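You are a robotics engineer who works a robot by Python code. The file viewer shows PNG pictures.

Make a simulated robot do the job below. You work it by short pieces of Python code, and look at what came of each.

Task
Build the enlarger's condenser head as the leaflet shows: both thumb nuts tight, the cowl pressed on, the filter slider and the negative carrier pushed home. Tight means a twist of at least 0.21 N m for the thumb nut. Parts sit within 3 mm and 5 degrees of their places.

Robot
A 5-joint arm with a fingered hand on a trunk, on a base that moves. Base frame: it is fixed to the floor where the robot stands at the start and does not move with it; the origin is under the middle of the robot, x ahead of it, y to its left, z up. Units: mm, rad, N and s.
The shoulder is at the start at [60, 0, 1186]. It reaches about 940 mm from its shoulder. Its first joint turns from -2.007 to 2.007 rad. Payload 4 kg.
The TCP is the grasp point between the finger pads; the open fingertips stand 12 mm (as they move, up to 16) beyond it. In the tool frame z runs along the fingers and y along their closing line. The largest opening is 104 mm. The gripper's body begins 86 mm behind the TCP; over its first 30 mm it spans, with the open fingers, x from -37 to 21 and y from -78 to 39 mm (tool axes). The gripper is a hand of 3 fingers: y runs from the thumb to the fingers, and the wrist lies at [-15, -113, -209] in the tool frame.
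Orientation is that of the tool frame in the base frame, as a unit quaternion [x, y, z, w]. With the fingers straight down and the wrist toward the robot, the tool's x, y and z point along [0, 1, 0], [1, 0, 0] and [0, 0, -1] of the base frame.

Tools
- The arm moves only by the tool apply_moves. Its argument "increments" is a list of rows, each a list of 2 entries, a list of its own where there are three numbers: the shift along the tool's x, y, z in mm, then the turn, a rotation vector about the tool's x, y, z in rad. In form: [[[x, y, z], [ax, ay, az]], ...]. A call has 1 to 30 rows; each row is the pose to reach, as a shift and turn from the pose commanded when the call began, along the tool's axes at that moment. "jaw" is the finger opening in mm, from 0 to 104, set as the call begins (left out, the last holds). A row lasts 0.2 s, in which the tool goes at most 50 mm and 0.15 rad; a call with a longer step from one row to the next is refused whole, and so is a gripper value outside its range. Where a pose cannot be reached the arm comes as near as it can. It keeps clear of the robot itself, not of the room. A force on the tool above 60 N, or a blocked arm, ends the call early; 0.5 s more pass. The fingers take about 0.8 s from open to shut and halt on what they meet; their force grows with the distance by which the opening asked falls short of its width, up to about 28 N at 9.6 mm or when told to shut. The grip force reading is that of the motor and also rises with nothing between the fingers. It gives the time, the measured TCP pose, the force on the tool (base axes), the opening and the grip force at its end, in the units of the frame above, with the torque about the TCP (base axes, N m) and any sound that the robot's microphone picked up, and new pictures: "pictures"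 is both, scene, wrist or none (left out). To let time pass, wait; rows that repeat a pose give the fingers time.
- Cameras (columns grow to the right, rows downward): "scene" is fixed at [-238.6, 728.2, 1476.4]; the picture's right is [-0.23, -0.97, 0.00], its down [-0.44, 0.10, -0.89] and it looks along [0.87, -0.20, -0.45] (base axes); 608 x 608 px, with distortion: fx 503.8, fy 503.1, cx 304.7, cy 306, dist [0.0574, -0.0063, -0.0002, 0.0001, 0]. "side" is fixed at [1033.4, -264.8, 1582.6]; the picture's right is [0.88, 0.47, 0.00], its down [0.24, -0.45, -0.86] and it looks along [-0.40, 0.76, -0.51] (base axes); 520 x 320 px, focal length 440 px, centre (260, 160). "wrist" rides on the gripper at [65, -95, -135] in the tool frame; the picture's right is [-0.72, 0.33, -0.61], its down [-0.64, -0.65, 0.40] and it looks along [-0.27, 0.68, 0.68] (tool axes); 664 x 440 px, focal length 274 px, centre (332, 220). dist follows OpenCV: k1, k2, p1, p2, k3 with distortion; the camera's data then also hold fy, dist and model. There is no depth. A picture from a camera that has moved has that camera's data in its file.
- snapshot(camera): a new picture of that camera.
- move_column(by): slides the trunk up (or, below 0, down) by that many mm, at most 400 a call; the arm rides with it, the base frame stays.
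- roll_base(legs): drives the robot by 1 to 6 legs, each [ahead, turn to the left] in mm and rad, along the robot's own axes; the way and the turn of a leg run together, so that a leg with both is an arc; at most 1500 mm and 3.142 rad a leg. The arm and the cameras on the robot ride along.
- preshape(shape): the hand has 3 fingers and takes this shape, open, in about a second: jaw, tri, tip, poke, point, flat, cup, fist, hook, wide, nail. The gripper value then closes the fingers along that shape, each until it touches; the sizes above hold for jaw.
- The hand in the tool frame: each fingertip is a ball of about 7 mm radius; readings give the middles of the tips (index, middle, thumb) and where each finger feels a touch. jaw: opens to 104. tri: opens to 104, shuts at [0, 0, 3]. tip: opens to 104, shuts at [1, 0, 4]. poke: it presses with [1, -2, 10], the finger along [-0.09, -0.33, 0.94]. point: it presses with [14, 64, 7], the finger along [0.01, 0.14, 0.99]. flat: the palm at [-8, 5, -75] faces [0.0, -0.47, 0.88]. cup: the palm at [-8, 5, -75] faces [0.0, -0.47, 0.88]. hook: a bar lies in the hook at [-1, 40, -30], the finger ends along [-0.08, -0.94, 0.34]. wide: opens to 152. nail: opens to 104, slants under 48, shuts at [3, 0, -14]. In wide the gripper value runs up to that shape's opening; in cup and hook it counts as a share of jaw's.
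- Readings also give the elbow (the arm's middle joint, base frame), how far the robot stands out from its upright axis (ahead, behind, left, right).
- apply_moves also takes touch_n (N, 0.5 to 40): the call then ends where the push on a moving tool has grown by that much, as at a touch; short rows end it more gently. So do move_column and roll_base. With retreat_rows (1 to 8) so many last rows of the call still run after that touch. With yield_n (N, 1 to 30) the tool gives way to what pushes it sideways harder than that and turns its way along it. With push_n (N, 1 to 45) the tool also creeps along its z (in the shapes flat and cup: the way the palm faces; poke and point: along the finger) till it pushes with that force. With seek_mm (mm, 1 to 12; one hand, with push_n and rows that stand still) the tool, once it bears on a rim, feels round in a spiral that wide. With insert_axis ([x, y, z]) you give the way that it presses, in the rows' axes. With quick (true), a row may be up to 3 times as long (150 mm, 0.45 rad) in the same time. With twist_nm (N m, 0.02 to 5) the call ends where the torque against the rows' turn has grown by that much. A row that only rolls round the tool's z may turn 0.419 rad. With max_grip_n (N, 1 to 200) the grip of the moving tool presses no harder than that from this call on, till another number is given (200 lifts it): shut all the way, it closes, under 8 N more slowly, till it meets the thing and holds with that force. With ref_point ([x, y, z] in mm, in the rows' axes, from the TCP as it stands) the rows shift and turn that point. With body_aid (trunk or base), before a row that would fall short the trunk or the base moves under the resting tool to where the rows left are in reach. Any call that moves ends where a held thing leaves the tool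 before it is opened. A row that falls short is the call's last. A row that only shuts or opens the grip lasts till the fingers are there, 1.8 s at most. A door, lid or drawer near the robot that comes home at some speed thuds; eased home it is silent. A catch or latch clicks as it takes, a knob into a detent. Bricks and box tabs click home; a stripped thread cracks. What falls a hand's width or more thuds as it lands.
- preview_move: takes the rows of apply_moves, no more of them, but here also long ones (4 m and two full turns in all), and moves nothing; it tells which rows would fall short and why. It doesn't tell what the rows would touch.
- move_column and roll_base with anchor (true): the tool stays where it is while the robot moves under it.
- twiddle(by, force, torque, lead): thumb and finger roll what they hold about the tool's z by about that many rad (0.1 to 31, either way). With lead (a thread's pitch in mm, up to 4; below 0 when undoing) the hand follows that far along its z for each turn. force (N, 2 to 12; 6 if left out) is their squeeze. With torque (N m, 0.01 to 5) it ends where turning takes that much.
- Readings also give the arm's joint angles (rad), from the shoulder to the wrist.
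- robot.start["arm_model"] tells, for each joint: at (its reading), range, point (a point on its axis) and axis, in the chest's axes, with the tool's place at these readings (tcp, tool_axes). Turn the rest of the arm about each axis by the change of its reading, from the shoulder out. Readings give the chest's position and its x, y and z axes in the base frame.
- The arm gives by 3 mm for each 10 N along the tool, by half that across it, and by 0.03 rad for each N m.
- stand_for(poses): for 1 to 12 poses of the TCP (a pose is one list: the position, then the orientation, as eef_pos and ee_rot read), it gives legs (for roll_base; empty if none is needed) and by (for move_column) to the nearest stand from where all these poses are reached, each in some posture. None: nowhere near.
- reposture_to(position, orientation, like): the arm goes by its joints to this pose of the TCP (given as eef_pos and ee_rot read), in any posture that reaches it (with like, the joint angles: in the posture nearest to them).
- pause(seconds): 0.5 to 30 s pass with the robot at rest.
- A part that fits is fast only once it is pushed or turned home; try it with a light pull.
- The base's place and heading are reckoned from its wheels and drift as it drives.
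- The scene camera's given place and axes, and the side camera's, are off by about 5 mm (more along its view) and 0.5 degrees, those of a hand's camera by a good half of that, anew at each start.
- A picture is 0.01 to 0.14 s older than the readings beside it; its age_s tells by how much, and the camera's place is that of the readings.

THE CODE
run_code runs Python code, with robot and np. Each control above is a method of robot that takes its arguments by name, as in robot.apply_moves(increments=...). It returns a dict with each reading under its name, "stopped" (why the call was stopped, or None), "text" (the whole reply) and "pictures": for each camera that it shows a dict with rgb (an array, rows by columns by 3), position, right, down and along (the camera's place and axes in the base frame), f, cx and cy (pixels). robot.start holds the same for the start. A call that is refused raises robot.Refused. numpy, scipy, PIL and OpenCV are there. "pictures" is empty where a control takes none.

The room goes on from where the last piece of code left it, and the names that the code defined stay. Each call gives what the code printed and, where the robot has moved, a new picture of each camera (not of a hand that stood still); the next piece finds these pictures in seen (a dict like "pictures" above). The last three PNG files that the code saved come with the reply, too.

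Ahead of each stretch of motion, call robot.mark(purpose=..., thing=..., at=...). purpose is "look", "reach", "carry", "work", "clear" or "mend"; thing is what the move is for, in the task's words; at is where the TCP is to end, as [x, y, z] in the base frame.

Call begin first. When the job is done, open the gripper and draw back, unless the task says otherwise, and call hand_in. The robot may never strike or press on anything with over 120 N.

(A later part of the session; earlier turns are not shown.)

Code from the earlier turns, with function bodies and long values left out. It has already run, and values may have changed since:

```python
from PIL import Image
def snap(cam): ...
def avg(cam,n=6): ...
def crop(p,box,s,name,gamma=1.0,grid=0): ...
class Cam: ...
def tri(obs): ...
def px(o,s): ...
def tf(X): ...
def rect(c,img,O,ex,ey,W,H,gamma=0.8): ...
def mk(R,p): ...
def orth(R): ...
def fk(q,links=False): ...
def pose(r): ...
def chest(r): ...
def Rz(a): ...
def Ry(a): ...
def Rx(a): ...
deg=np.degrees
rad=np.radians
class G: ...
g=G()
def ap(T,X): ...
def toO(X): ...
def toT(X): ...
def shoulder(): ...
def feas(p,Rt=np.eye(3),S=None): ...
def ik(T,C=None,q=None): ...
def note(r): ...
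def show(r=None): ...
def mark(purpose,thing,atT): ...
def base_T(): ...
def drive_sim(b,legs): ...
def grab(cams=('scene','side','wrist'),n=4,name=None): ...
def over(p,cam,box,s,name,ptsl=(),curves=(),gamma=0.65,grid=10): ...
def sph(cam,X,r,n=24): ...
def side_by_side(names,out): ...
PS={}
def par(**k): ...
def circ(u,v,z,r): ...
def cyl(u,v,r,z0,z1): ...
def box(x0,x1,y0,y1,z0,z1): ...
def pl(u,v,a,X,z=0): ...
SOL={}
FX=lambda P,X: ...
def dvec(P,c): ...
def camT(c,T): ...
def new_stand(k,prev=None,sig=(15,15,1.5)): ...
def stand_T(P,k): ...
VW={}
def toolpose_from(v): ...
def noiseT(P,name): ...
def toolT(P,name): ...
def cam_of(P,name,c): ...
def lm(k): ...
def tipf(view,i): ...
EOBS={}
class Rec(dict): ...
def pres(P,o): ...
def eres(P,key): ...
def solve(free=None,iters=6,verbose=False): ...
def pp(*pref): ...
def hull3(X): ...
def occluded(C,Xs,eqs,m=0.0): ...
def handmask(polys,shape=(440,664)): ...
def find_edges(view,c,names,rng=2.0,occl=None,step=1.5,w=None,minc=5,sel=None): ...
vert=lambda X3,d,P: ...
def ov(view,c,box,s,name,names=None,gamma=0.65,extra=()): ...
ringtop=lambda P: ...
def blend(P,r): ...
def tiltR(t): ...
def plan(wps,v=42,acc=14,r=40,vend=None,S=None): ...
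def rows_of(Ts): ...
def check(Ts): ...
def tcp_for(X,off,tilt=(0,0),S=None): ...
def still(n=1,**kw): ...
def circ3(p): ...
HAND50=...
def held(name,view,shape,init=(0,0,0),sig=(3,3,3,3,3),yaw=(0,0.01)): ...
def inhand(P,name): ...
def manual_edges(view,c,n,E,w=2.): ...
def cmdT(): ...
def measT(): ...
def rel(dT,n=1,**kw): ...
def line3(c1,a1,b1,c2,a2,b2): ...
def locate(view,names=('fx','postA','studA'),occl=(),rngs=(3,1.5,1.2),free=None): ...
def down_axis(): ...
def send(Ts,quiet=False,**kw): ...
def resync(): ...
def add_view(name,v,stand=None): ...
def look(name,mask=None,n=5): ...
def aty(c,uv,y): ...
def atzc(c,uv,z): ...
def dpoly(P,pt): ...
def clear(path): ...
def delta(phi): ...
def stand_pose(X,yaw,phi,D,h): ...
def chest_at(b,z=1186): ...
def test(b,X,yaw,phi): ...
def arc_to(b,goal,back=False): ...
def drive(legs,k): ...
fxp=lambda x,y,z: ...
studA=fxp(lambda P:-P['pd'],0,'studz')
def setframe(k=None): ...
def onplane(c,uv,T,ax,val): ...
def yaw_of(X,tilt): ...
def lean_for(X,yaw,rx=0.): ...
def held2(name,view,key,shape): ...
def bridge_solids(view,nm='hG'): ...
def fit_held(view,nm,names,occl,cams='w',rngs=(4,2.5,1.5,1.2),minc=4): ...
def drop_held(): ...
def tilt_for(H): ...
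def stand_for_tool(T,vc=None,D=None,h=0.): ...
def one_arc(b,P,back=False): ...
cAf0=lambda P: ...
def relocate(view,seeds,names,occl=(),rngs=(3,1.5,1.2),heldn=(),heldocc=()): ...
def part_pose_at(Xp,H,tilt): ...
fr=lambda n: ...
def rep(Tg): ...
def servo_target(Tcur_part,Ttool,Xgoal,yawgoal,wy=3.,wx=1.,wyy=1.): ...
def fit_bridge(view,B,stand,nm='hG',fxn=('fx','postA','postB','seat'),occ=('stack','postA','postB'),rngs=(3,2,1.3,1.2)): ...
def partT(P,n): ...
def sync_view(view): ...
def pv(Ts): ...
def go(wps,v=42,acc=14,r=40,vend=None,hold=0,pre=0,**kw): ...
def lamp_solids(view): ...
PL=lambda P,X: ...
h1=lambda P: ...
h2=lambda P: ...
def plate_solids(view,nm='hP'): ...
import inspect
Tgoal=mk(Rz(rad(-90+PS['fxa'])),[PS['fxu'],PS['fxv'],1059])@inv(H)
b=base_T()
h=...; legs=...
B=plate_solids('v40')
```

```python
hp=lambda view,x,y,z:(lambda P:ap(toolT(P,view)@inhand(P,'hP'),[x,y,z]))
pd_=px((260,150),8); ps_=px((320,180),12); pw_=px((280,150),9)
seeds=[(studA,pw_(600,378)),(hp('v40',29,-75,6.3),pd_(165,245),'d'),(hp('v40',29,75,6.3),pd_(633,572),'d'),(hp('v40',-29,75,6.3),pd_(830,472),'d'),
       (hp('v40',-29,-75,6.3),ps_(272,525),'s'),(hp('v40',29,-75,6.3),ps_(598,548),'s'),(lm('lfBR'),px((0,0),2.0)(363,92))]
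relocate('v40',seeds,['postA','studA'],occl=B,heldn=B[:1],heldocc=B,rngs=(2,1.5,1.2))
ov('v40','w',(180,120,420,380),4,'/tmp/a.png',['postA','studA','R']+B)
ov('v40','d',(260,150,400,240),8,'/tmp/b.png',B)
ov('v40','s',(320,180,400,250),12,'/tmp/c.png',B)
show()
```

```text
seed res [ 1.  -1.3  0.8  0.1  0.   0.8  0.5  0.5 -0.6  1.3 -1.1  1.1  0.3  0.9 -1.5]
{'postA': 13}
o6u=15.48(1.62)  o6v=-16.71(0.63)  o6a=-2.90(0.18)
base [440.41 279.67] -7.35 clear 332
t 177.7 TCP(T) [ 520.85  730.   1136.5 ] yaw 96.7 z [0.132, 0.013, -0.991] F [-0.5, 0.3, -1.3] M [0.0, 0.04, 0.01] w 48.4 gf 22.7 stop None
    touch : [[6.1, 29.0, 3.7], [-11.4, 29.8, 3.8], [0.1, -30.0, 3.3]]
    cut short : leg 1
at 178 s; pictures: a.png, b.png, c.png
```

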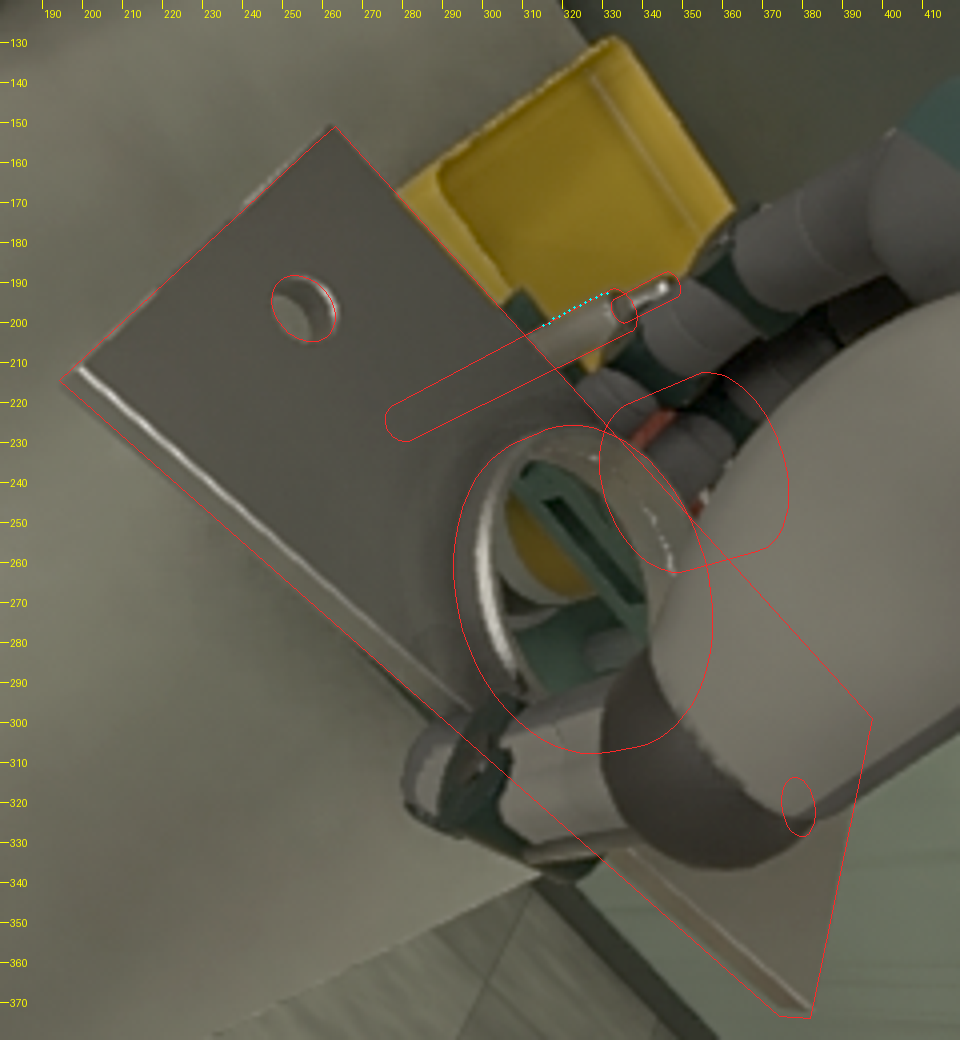

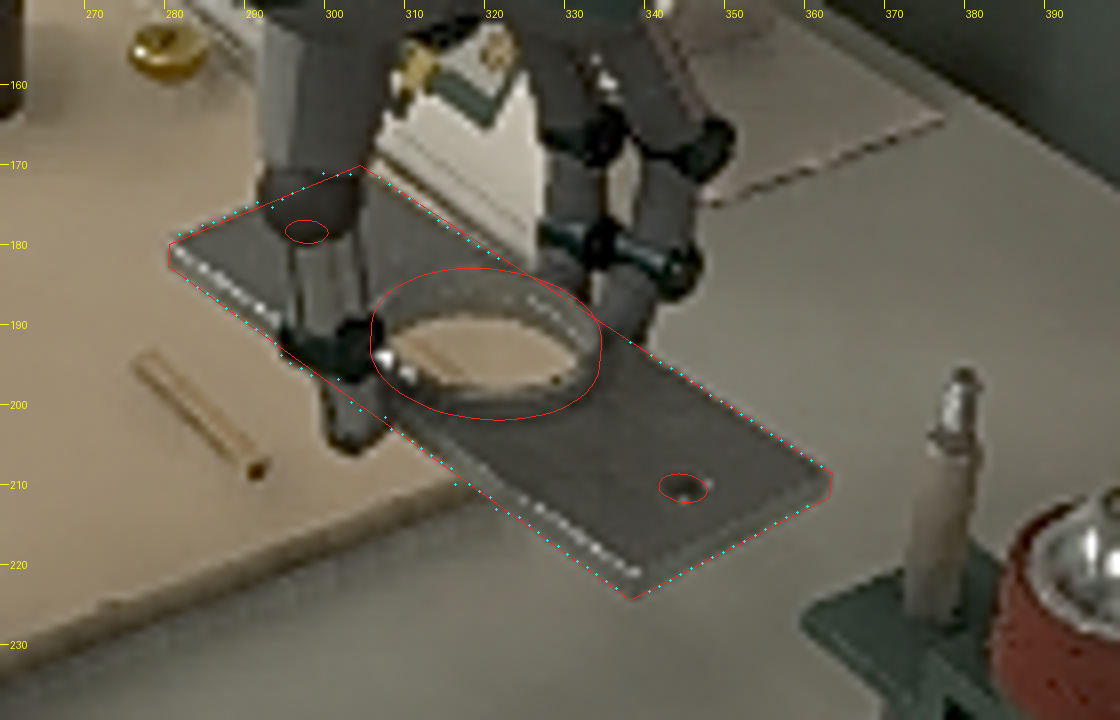

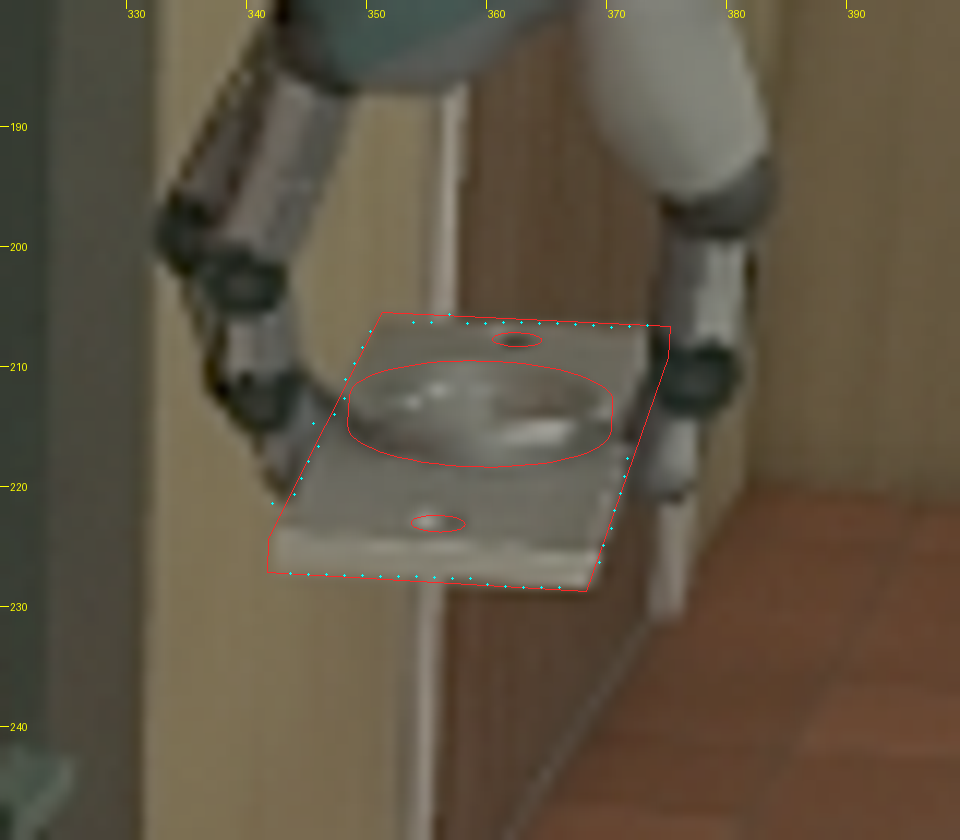

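```python
H=inhand(PS,'hP'); tl=tilt_for(H); Xh=[PS['fxu'],PS['fxv'],1090.]
p,Tp=part_pose_at(Xh,H,tl); print(p,deg(tl)); rep(Tp)
Tc=toolT(PS,'v40'); x,Tq=servo_target(Tc@H,Tc,np.array(Xh),-90+PS['fxa']); print(x[:3],deg(x[3:])); rep(Tq)
```

```text
[ 584.44  878.56 1097.18] [-0.03 -7.6 ]
centre [ 587.34  879.64 1090.  ] yaw -89.44 normal [0.0, 0.0, 1.0]
  hole-post [ 0.   -0.51 11.17]
  hole-post [-0.    0.51 11.17]
[ 585.46  877.84 1097.35] [-0.2  -7.38]
centre [ 587.34  879.64 1090.  ] yaw -89.90 normal [0.0057, -0.0009, 1.0]
  hole-post [ 0.   -0.03 11.52]
  hole-post [-0.    0.03 10.83]
at 178 s; pictures: none, as the robot has not moved
```

```python
sync_view('v40')
x=np.r_[p,tl]; x[3:]=(tl+servo_target(Tc@H,Tc,np.array(Xh),-90+PS['fxa'])[0][3:])/2
go([[x[0],x[1],1130,x[3],x[4]],[x[0],x[1],x[2],x[3],x[4]]],r=22,vend=5)
drop_held()
v=look('v41',HAND50); B=plate_solids('v41')
T=fit_bridge('v41',B,6,nm='hP',fxn=('fx','postA','postB','studA'),occ=('stack','postA','postB','Gwing','Gblock','R'))
ov('v41','w',(150,120,420,400),3.6,'/tmp/a.png',['postA','studA','postB','studB','fx']+B)
ov('v41','d',(330,160,470,270),8,'/tmp/b.png',B+['studA','studB'])
ov('v41','s',(275,190,345,260),14,'/tmp/c.png',B+['studA','studB'])
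```

```text
t 179.6 TCP(T) [ 584.79  877.85 1095.3 ] yaw 90.9 z [0.127, 0.003, -0.992] F [0.1, 0.6, -1.8] M [0.01, -0.02, 0.01] w 48.4 gf 21.9 stop None
    touch : [[6.2, 29.2, 4.3], [-10.6, 28.6, 3.5], [0.1, -28.9, 2.8]]
    joints allow a turn about the tool's z of : [0.0, 0.0]
    err [-0.09 -0.71  1.9 ] [0.0016, 0.0032, 0.0055] rows 8
hPx=-1.83(0.04)  hPy=0.67(0.12)  hPz=6.82(0.14)  hPrx=-0.84(0.12)  hPry=-0.15(0.17)  hPrz=0.24(0.08)  o6u=11.51(1.42)  o6v=-16.04(0.65)  o6a=-3.28(0.14)
[np.float64(-0.18), np.float64(0.16), np.float64(0.61), np.float64(-0.04), np.float64(-0.06), np.float64(-0.02)]
base [436.39 280.65] -7.73 clear 331
centre [ 588.85  879.06 1089.31] yaw -89.09 normal [0.0204, 0.0074, 0.9998]
  hole-post [ 1.53 -1.45 11.72]
  hole-post [1.49 0.3  9.24]
at 180 s; pictures: scene, wrist, side, a.png, b.png, c.png
```

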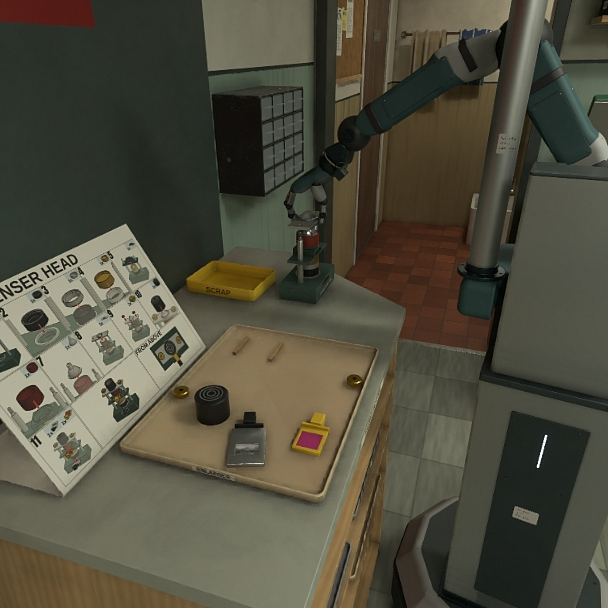

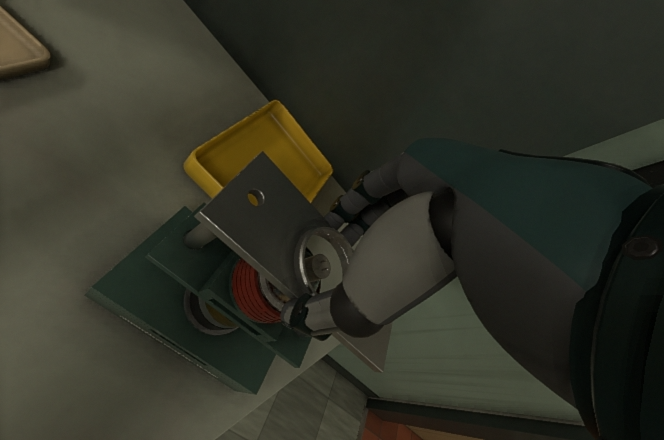

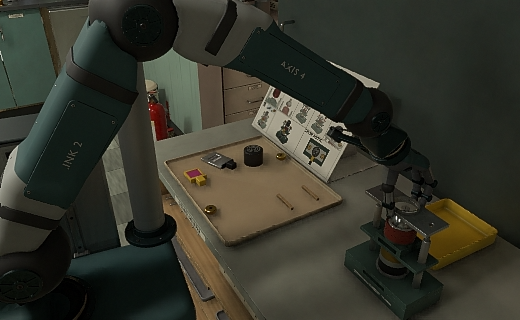

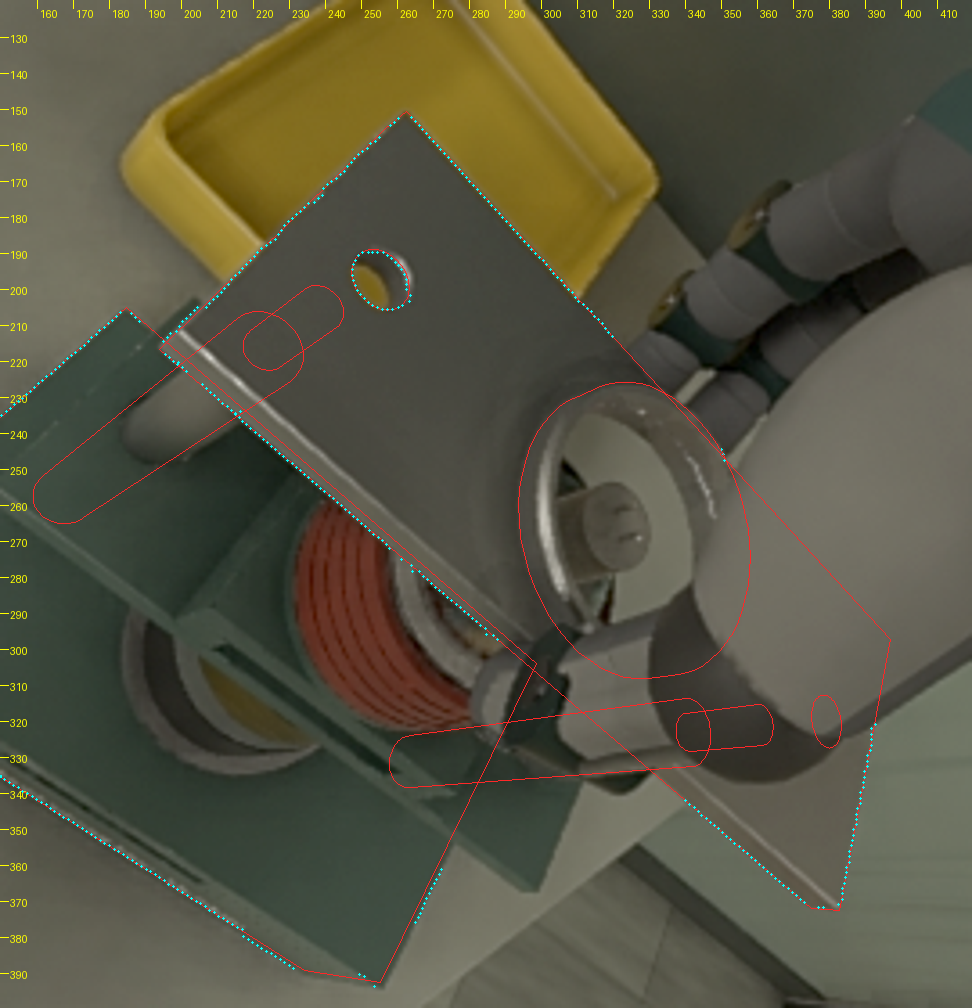

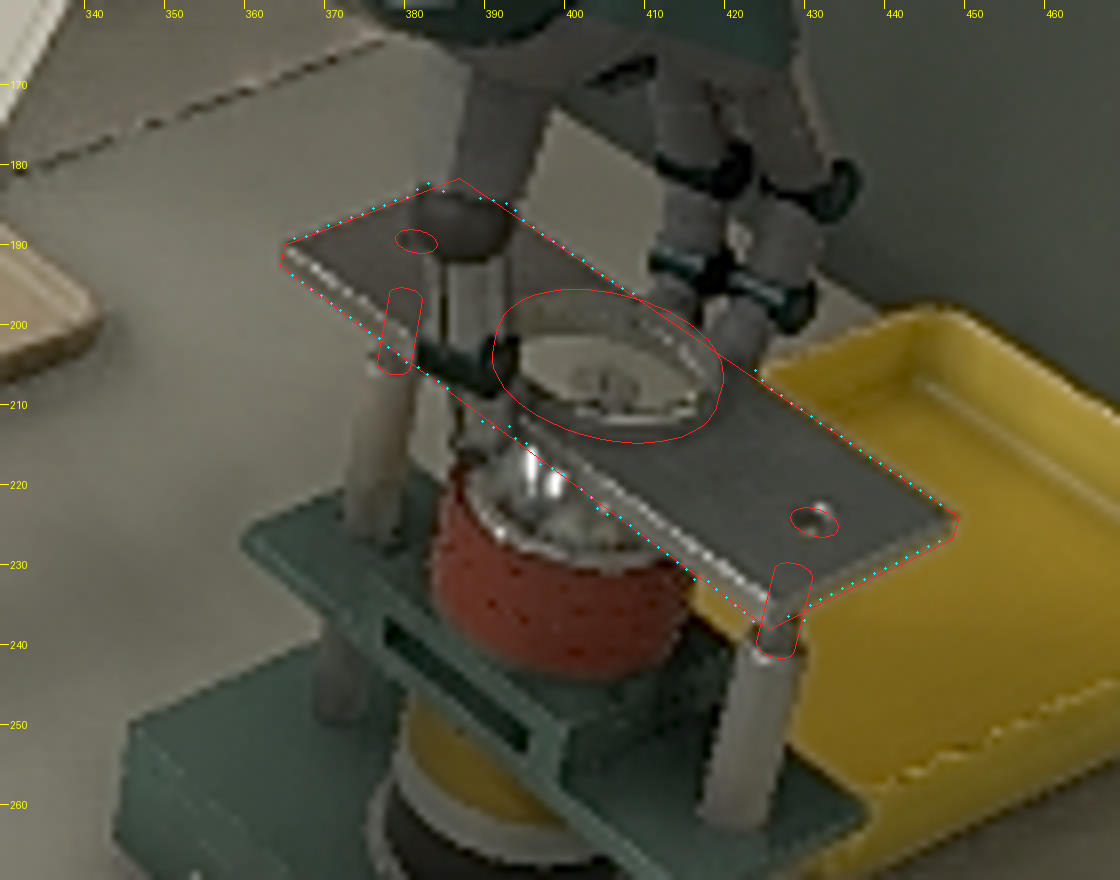

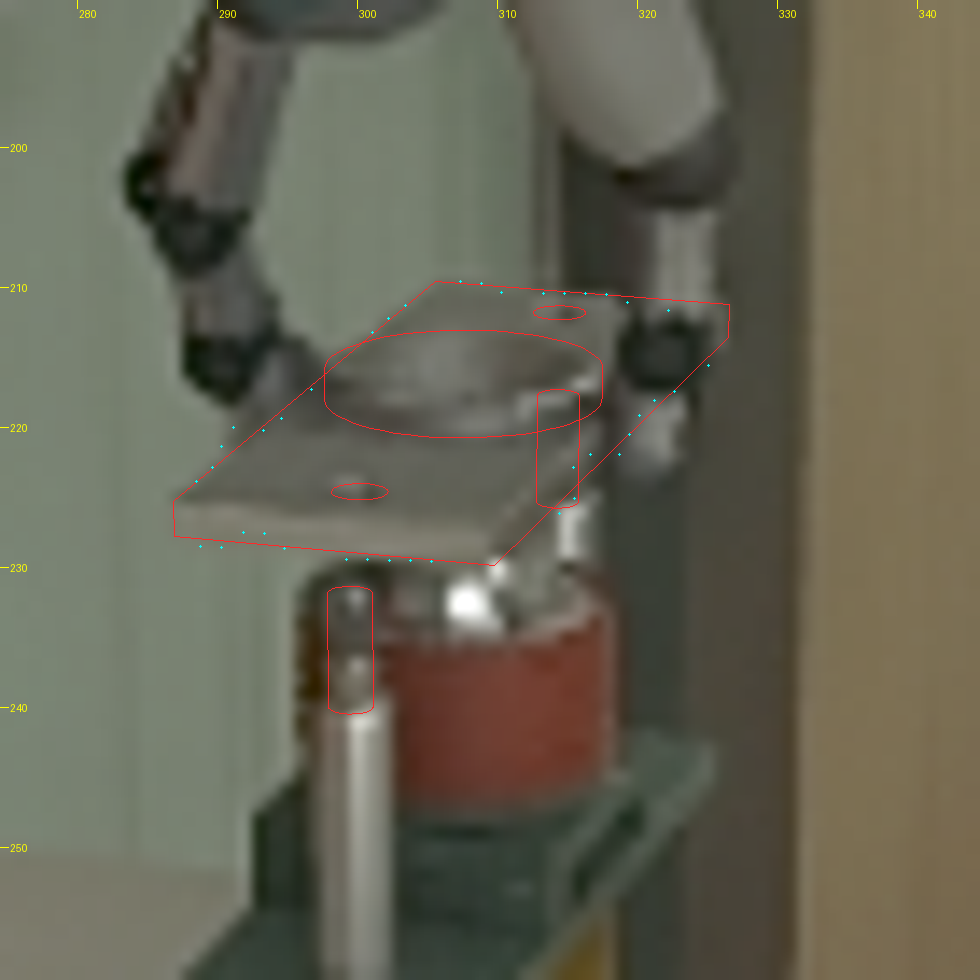

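```python
T=fit_bridge('v41',B,6,nm='hP',fxn=('fx','Gwing'),occ=('stack','postA','postB','Gwing','Gblock','R'),rngs=(1.5,1.2,1.2))
ov('v41','w',(75,180,345,410),4.2,'/tmp/a.png',['postA','studA','postB','studB','fx','Gwing','R']+B)
print({k:len(e['e']) for k,e in EOBS.items() if k[0]=='v41'})
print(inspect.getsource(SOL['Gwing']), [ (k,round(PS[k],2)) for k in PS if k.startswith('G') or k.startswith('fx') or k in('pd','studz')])
```

```text
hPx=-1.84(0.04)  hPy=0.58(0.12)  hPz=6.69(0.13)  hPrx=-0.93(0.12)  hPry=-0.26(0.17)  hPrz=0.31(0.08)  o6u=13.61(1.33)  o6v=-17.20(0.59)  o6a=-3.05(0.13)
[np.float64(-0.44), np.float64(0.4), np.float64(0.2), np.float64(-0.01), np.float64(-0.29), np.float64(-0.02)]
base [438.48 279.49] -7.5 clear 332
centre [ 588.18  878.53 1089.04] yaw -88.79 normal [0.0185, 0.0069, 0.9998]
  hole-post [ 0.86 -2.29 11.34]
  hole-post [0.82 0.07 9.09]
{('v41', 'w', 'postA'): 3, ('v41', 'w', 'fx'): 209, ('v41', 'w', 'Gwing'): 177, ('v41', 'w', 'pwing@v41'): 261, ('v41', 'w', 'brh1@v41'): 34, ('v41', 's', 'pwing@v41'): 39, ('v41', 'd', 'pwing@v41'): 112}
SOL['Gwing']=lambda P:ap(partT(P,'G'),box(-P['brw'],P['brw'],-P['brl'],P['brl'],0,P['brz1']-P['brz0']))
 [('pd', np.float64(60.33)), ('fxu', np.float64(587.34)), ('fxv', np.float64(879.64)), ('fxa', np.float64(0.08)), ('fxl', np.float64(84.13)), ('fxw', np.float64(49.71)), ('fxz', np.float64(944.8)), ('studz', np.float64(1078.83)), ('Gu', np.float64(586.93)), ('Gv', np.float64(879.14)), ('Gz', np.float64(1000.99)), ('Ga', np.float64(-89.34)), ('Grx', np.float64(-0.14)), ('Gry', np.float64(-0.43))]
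at 180 s; pictures: a.png
```

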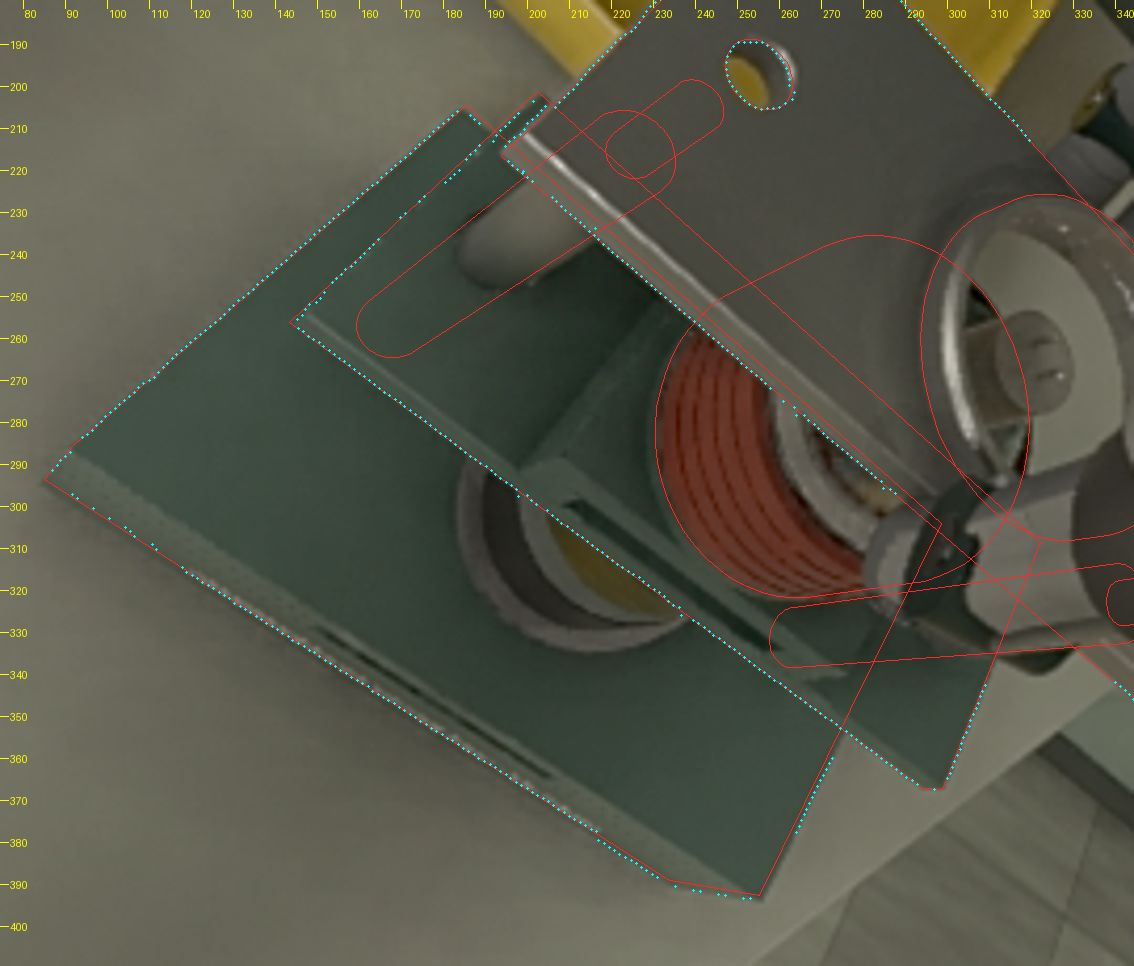

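```python
Tt=toolT(PS,'v41'); T1=T.copy(); T1[:3,3]=[588.4,878.75,1089.1]
sync_view('v41')
x,Tq=servo_target(T1,Tt,np.array([PS['fxu'],PS['fxv'],1083.]),-89.45); print(x[:3],deg(x[3:]),cmdT(),deg(g.tilt)); rep(Tq)
w1=list(x); w2=[x[0],x[1],x[2]-24.5,x[3],x[4]]
Ts=[feas(toO(np.array(w1[:3])+[0,0,d]),tiltR(x[3:])) for d in (2.5,0,-2,-4,-6,-8,-11,-14,-17,-20,-22.5,-24.5)]
print(pv(Ts)); r=send(Ts,touch_n=3); g.tilt=x[3:]
v=look('v42',HAND50); drop_held(); B=plate_solids('v42')
T=fit_bridge('v42',B,6,nm='hP',fxn=('fx','Gwing'),occ=('stack','postA','postB','Gwing','Gblock','R'),rngs=(2,1.5,1.2))
ov('v42','w',(150,120,420,400),3.6,'/tmp/a.png',['studA','studB','fx']+B)
ov('v42','d',(330,160,470,270),8,'/tmp/b.png',[])
```

```text
[ 584.47  878.75 1089.34] [-0.72 -7.12] [ 585.5   877.9  1095.43] [-0.12 -7.5 ]
centre [ 587.34  879.64 1083.  ] yaw -89.33 normal [0.0252, -0.0037, 0.9997]
  hole-post [ 0.02 -0.62  5.69]
  hole-post [-0.02  0.62  2.65]
every row is in reach
t 182.5 TCP(T) [ 583.63  878.56 1069.6 ] yaw 90.3 z [0.121, 0.009, -0.993] F [-0.2, -0.9, -0.9] M [0.02, -0.03, -0.02] w 48.2 gf 21.9 stop stopped in row 12: the force on the tool changed by as much as was asked; the commanded pose now lies on the row's line, as far along as the tool got
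    touch : [[6.0, 28.4, 4.0], [-10.6, 29.1, 3.8], [1.2, -28.7, 3.3]]
    joints allow a turn about the tool's z of : [0.0, 0.0]
    stopped in row 12 : the force on the tool changed by as much as was asked; the commanded pose now lies on the row's line, as far along as the tool got
    err [ 0.25 -0.13 -4.83] [0.0043, 0.0025, 0.0012] rows 12
hPx=-2.06(0.07)  hPy=-0.65(0.23)  hPz=5.41(0.31)  hPrx=-2.22(0.18)  hPry=-0.70(0.23)  hPrz=-0.50(0.11)  o6u=13.52(0.42)  o6v=-17.19(0.10)  o6a=-3.06(0.04)
[np.float64(0.5), np.float64(-0.89), np.float64(-1.2), np.float64(-0.06), np.float64(-0.19), np.float64(-0.02)]
base [438.46 279.19] -7.52 clear 333
centre [ 587.45  878.66 1064.44] yaw -90.04 normal [0.0445, 0.0077, 0.999]
  hole-post [  0.17  -0.84 -11.7 ]
  hole-post [  0.05  -1.12 -17.07]
at 183 s; pictures: scene, wrist, side, a.png, b.png
```

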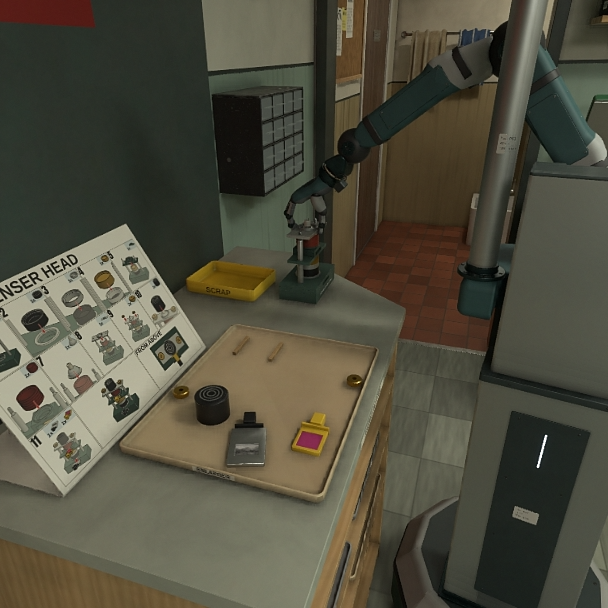

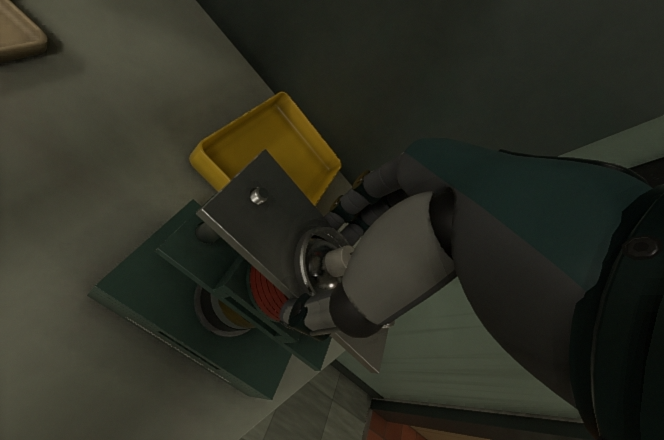

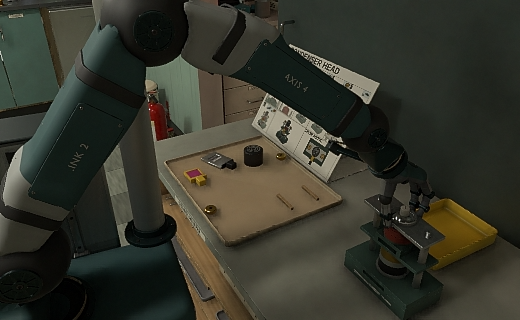

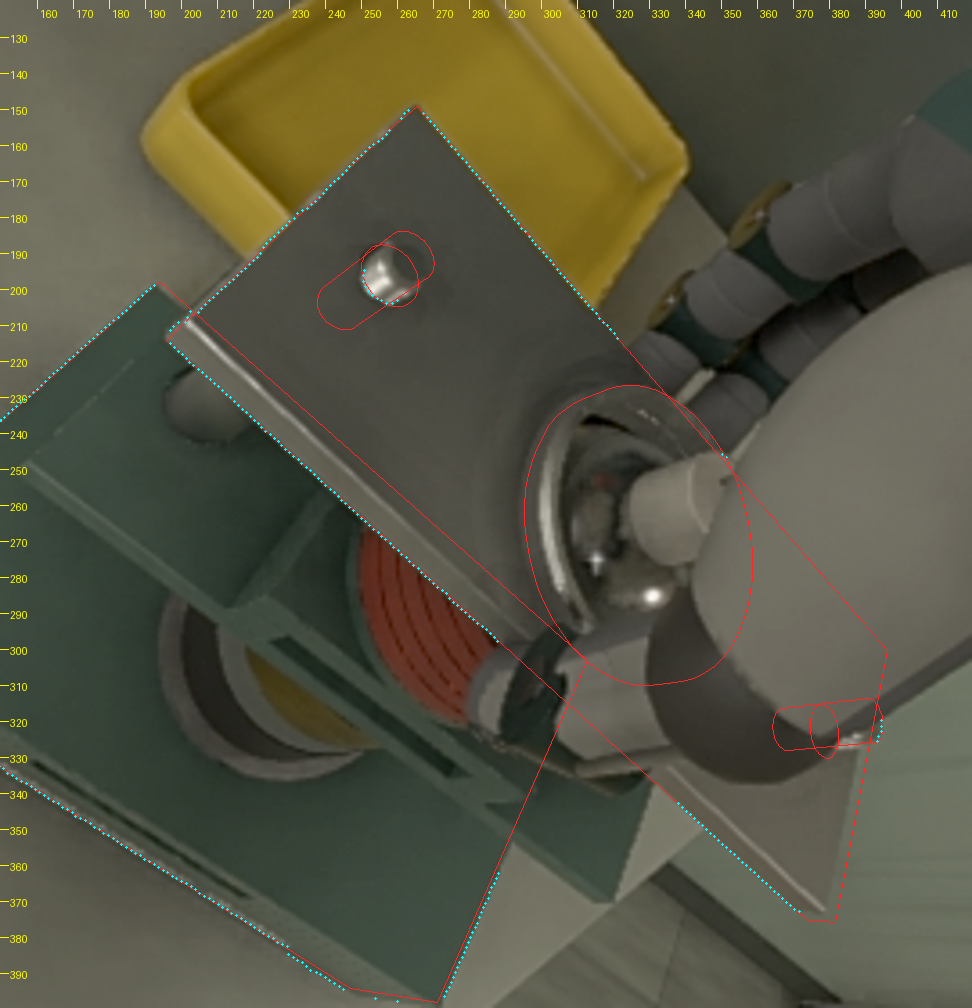

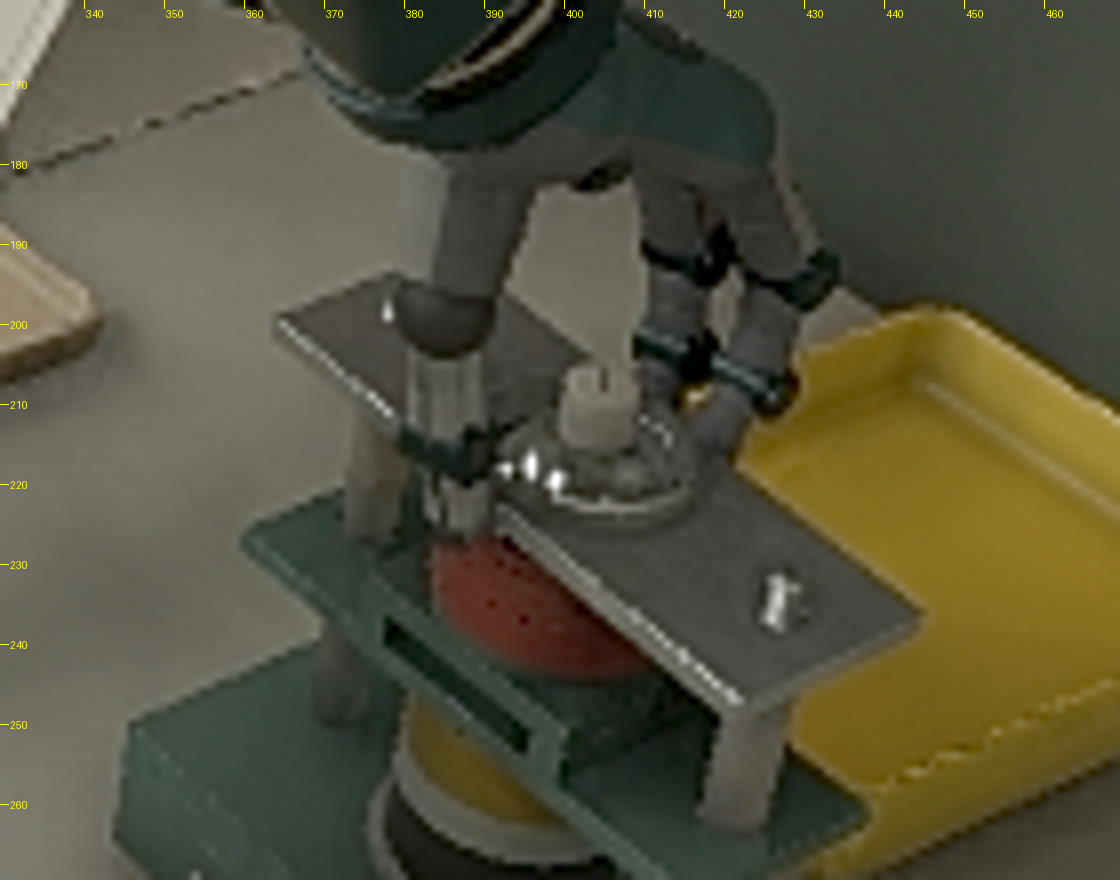

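```python
x=cmdT(); tl=g.tilt+rad([0.4,-0.8])
Ts=[feas(toO(x+[0.3,0.3,0]),tiltR(g.tilt+(tl-g.tilt)*min(1,(i+1)/3))) for i in range(8)]
r=send(Ts,push_n=6,insert_axis=down_axis()); g.tilt=tl
v=look('v43',HAND50); drop_held(); B=plate_solids('v43')
T=fit_bridge('v43',B,6,nm='hP',fxn=('fx','Gwing'),occ=('stack','postA','postB','Gwing','Gblock','R','studA','studB'),rngs=(2.5,1.5,1.2))
ov('v43','w',(150,120,420,400),3.6,'/tmp/a.png',['studA','studB','fx']+B)
ov('v43','d',(330,160,470,270),8,'/tmp/b.png',B)
ov('v43','s',(275,200,345,270),14,'/tmp/c.png',[])
```

```text
t 184.3 TCP(T) [ 584.66  878.18 1070.5 ] yaw 91.2 z [0.132, 0.009, -0.991] F [-1.1, -1.6, 5.2] M [-0.02, 0.04, -0.03] w 48.1 gf 22.1 stop None
    mean force : [-0.55, -1.08, 4.54]
    touch : [[6.0, 28.7, 4.0], [-12.2, 28.0, 3.9], [1.6, -28.9, 3.7]]
    joints allow a turn about the tool's z of : [0.0, 0.0]
    err [-0.8  -0.68 -0.8 ] [0.0006, 0.0057, 0.0069] rows 8
hPx=-1.62(0.05)  hPy=0.21(0.12)  hPz=6.31(0.14)  hPrx=-3.46(0.12)  hPry=-0.12(0.17)  hPrz=-0.91(0.08)  o6u=13.51(0.28)  o6v=-17.18(0.07)  o6a=-3.06(0.03)
[np.float64(1.32), np.float64(0.15), np.float64(-1.13), np.float64(-0.1), np.float64(-0.31), np.float64(-0.08)]
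base [438.28 278.66] -7.51 clear 333
centre [ 587.3   879.44 1063.49] yaw -89.66 normal [0.0549, -0.0005, 0.9985]
  hole-post [  0.05  -0.47 -12.02]
  hole-post [ -0.13   0.08 -18.65]
at 184 s; pictures: scene, wrist, side, a.png, b.png, c.png
```

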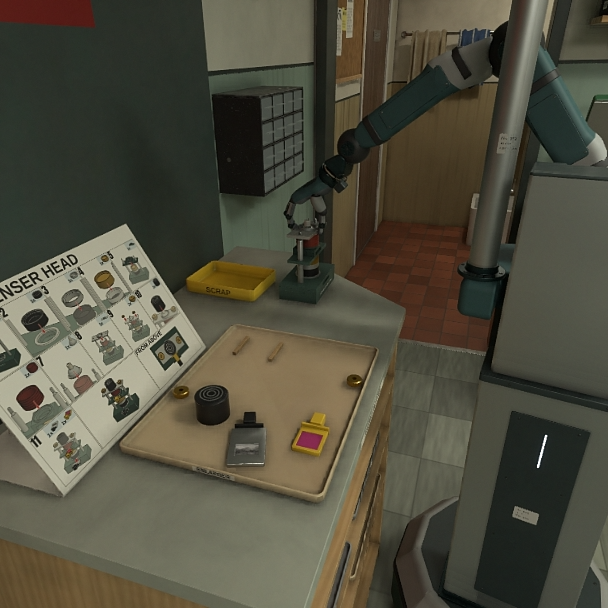

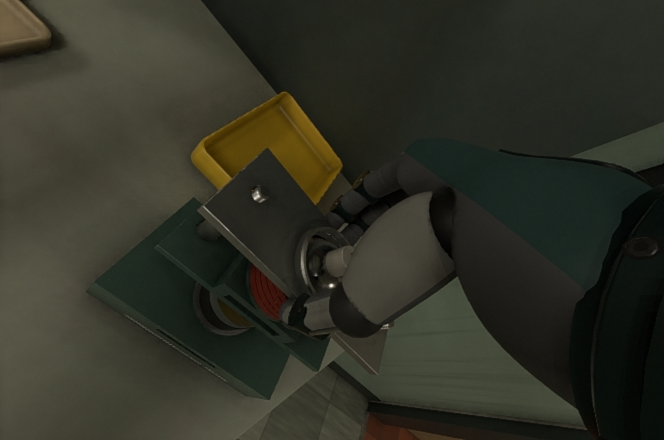

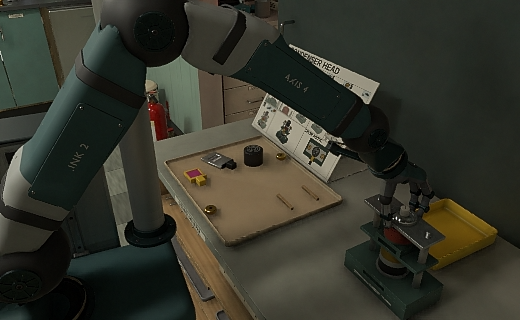

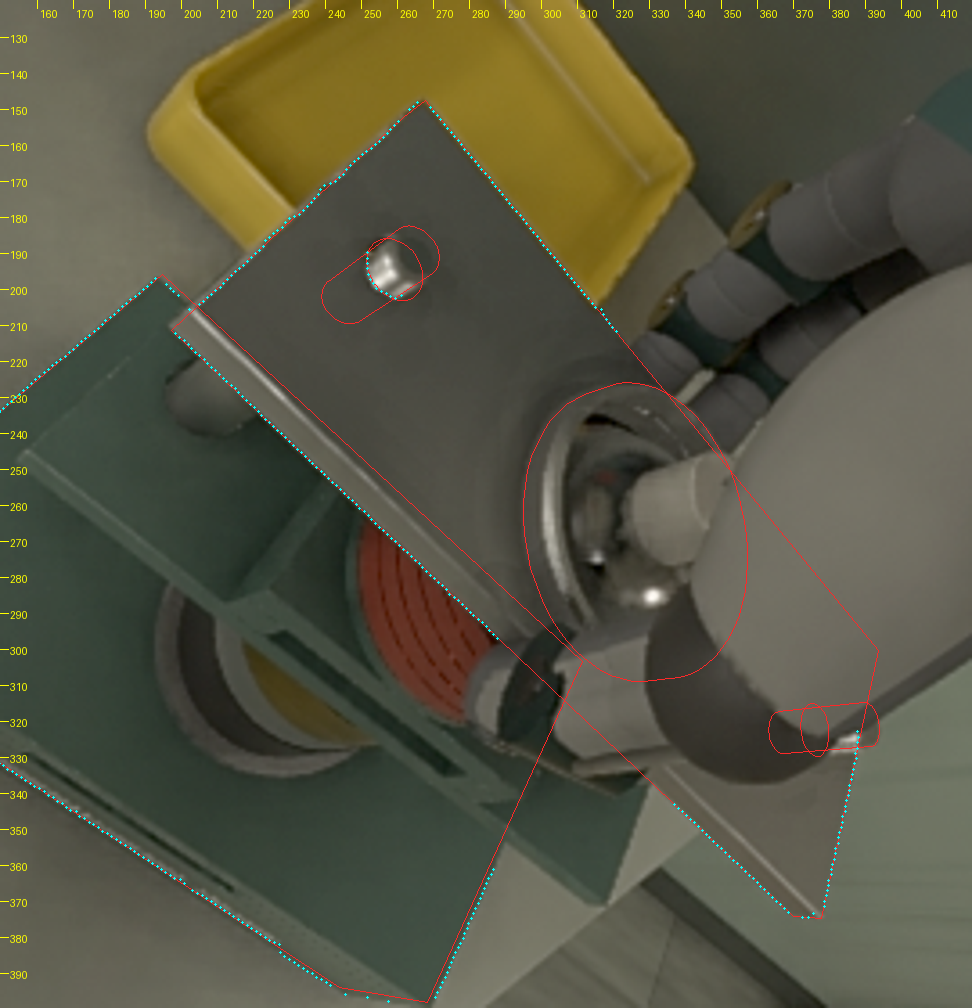

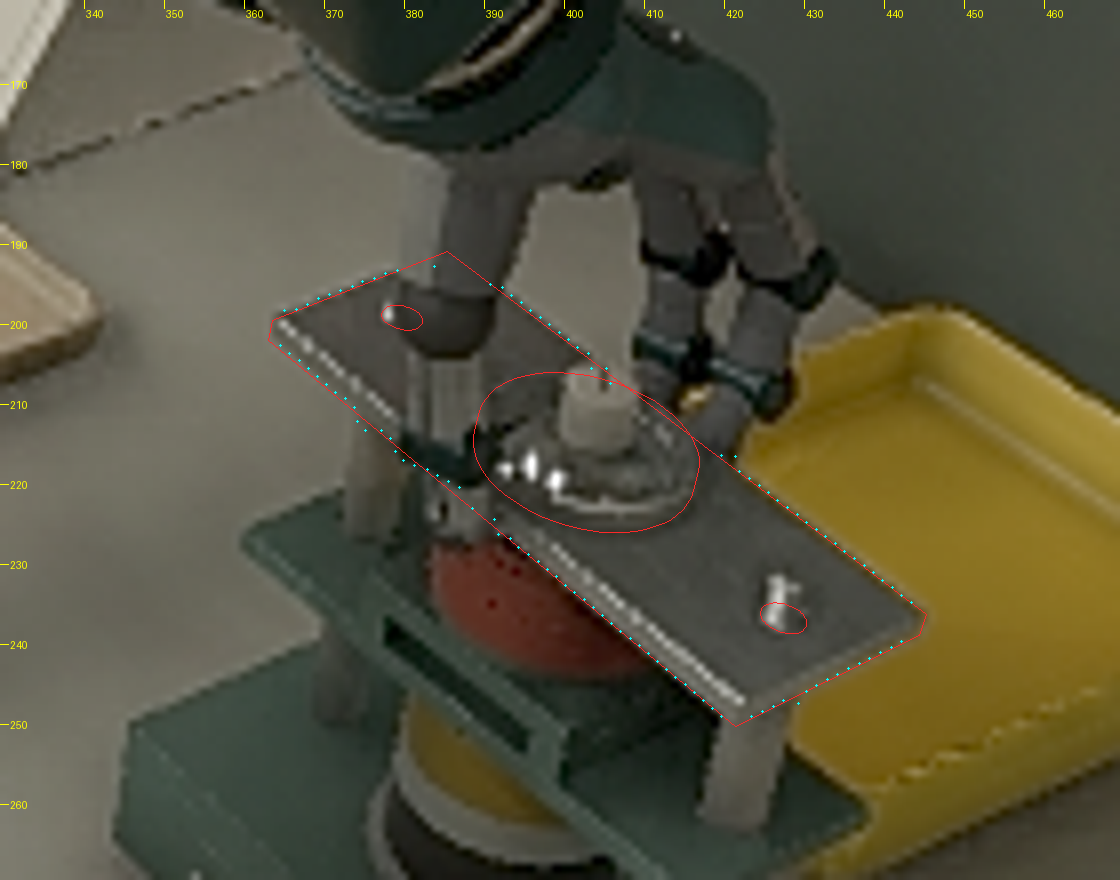

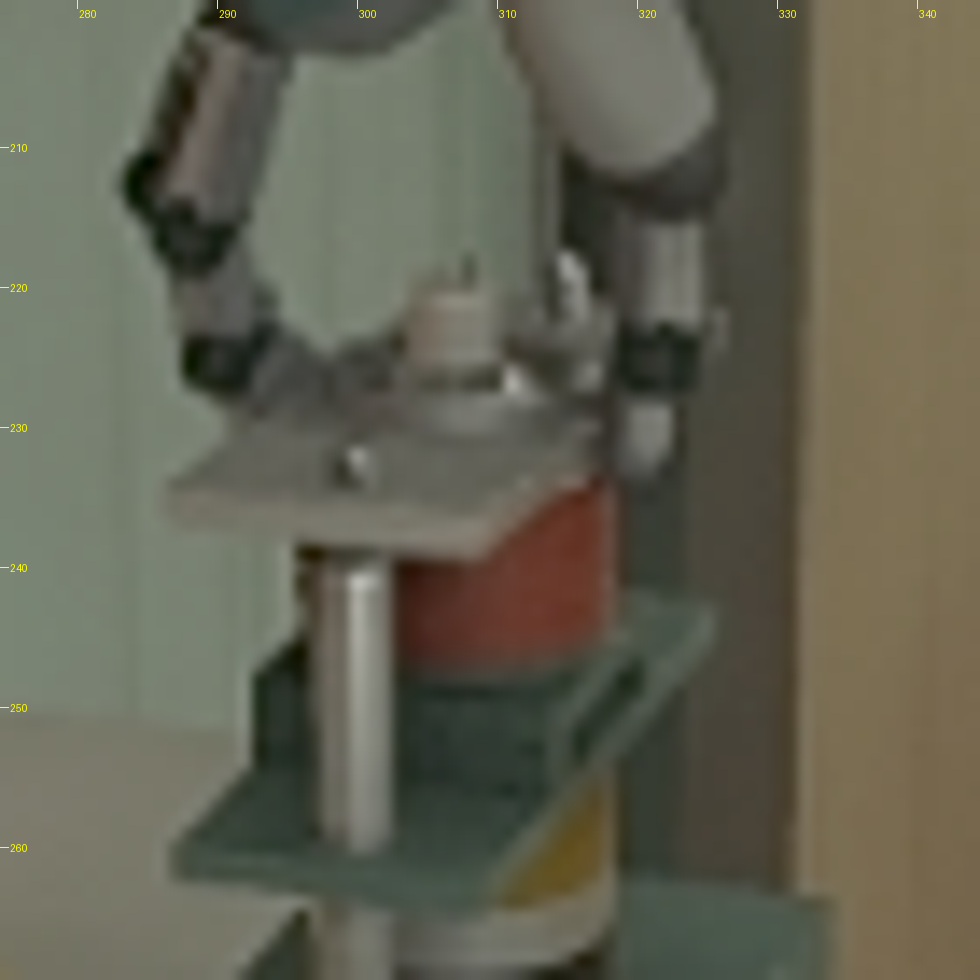

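```python
def studcrop(view,file,s=16,half=26,n='studA'):
    cam=cam_of(PS,view,'w'); X=SOL[n](PS); uv=cam.proj(X); c=uv.mean(0).astype(int); d=np.linalg.norm(X.mean(0)-cam.C)
    box=(c[0]-half,c[1]-half,c[0]+half,c[1]+half); ov(view,'w',box,s,file,[],gamma=0.7); return Image.open(file),d
res=[]
for k in VW:
    try:
        cam=cam_of(PS,k,'w'); X=SOL['studA'](PS); uv=cam.proj(X).mean(0); d=np.linalg.norm(X.mean(0)-cam.C); ax=(X.mean(0)-cam.C)/d
        if 0<uv[0]<664 and 0<uv[1]<440 and ((X-cam.C)@cam.R[2]).min()>0: res.append((round(d),k,np.round(uv).tolist(),round(ax[2],2)))
    except Exception as e: pass
print(sorted(res)[:16])
ims=[studcrop(k,'/tmp/t.png',s=10)[0].copy() for _,k,_,_ in sorted(res)[:6]]
W=Image.new('RGB',(1560,1040))
for i,im in enumerate(ims): W.paste(im,(520*(i%3),520*(i//3)))
W.save('/tmp/a.png')
print(g.T_TO[:3,:3]@np.array(g.r['mean force']), g.T_TO[:3,:3]@np.array(g.r['torque']))
```

```text
[(77, 'v5', [379.0, 86.0], np.float64(-0.35)), (77, 'v6', [387.0, 80.0], np.float64(-0.32)), (80, 'v4', [345.0, 104.0], np.float64(-0.45)), (96, 'v9', [341.0, 154.0], np.float64(-0.54)), (104, 'v12', [283.0, 184.0], np.float64(-0.73)), (118, 'v22', [343.0, 159.0], np.float64(-0.51)), (147, 'v25', [239.0, 227.0], np.float64(-0.88)), (156, 'v20', [253.0, 201.0], np.float64(-0.77)), (157, 'v21', [254.0, 198.0], np.float64(-0.78)), (158, 'v42', [254.0, 198.0], np.float64(-0.78)), (158, 'v43', [256.0, 197.0], np.float64(-0.77)), (161, 'v19', [246.0, 200.0], np.float64(-0.8)), (168, 'v34', [218.0, 251.0], np.float64(-0.88)), (179, 'v41', [233.0, 211.0], np.float64(-0.83)), (181, 'v33', [208.0, 265.0], np.float64(-0.93)), (183, 'v18', [223.0, 216.0], np.float64(-0.85))]
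[ 0.04 -1.21  4.54] [-0.04  0.03 -0.03]
at 184 s; pictures: t.png, a.png
```

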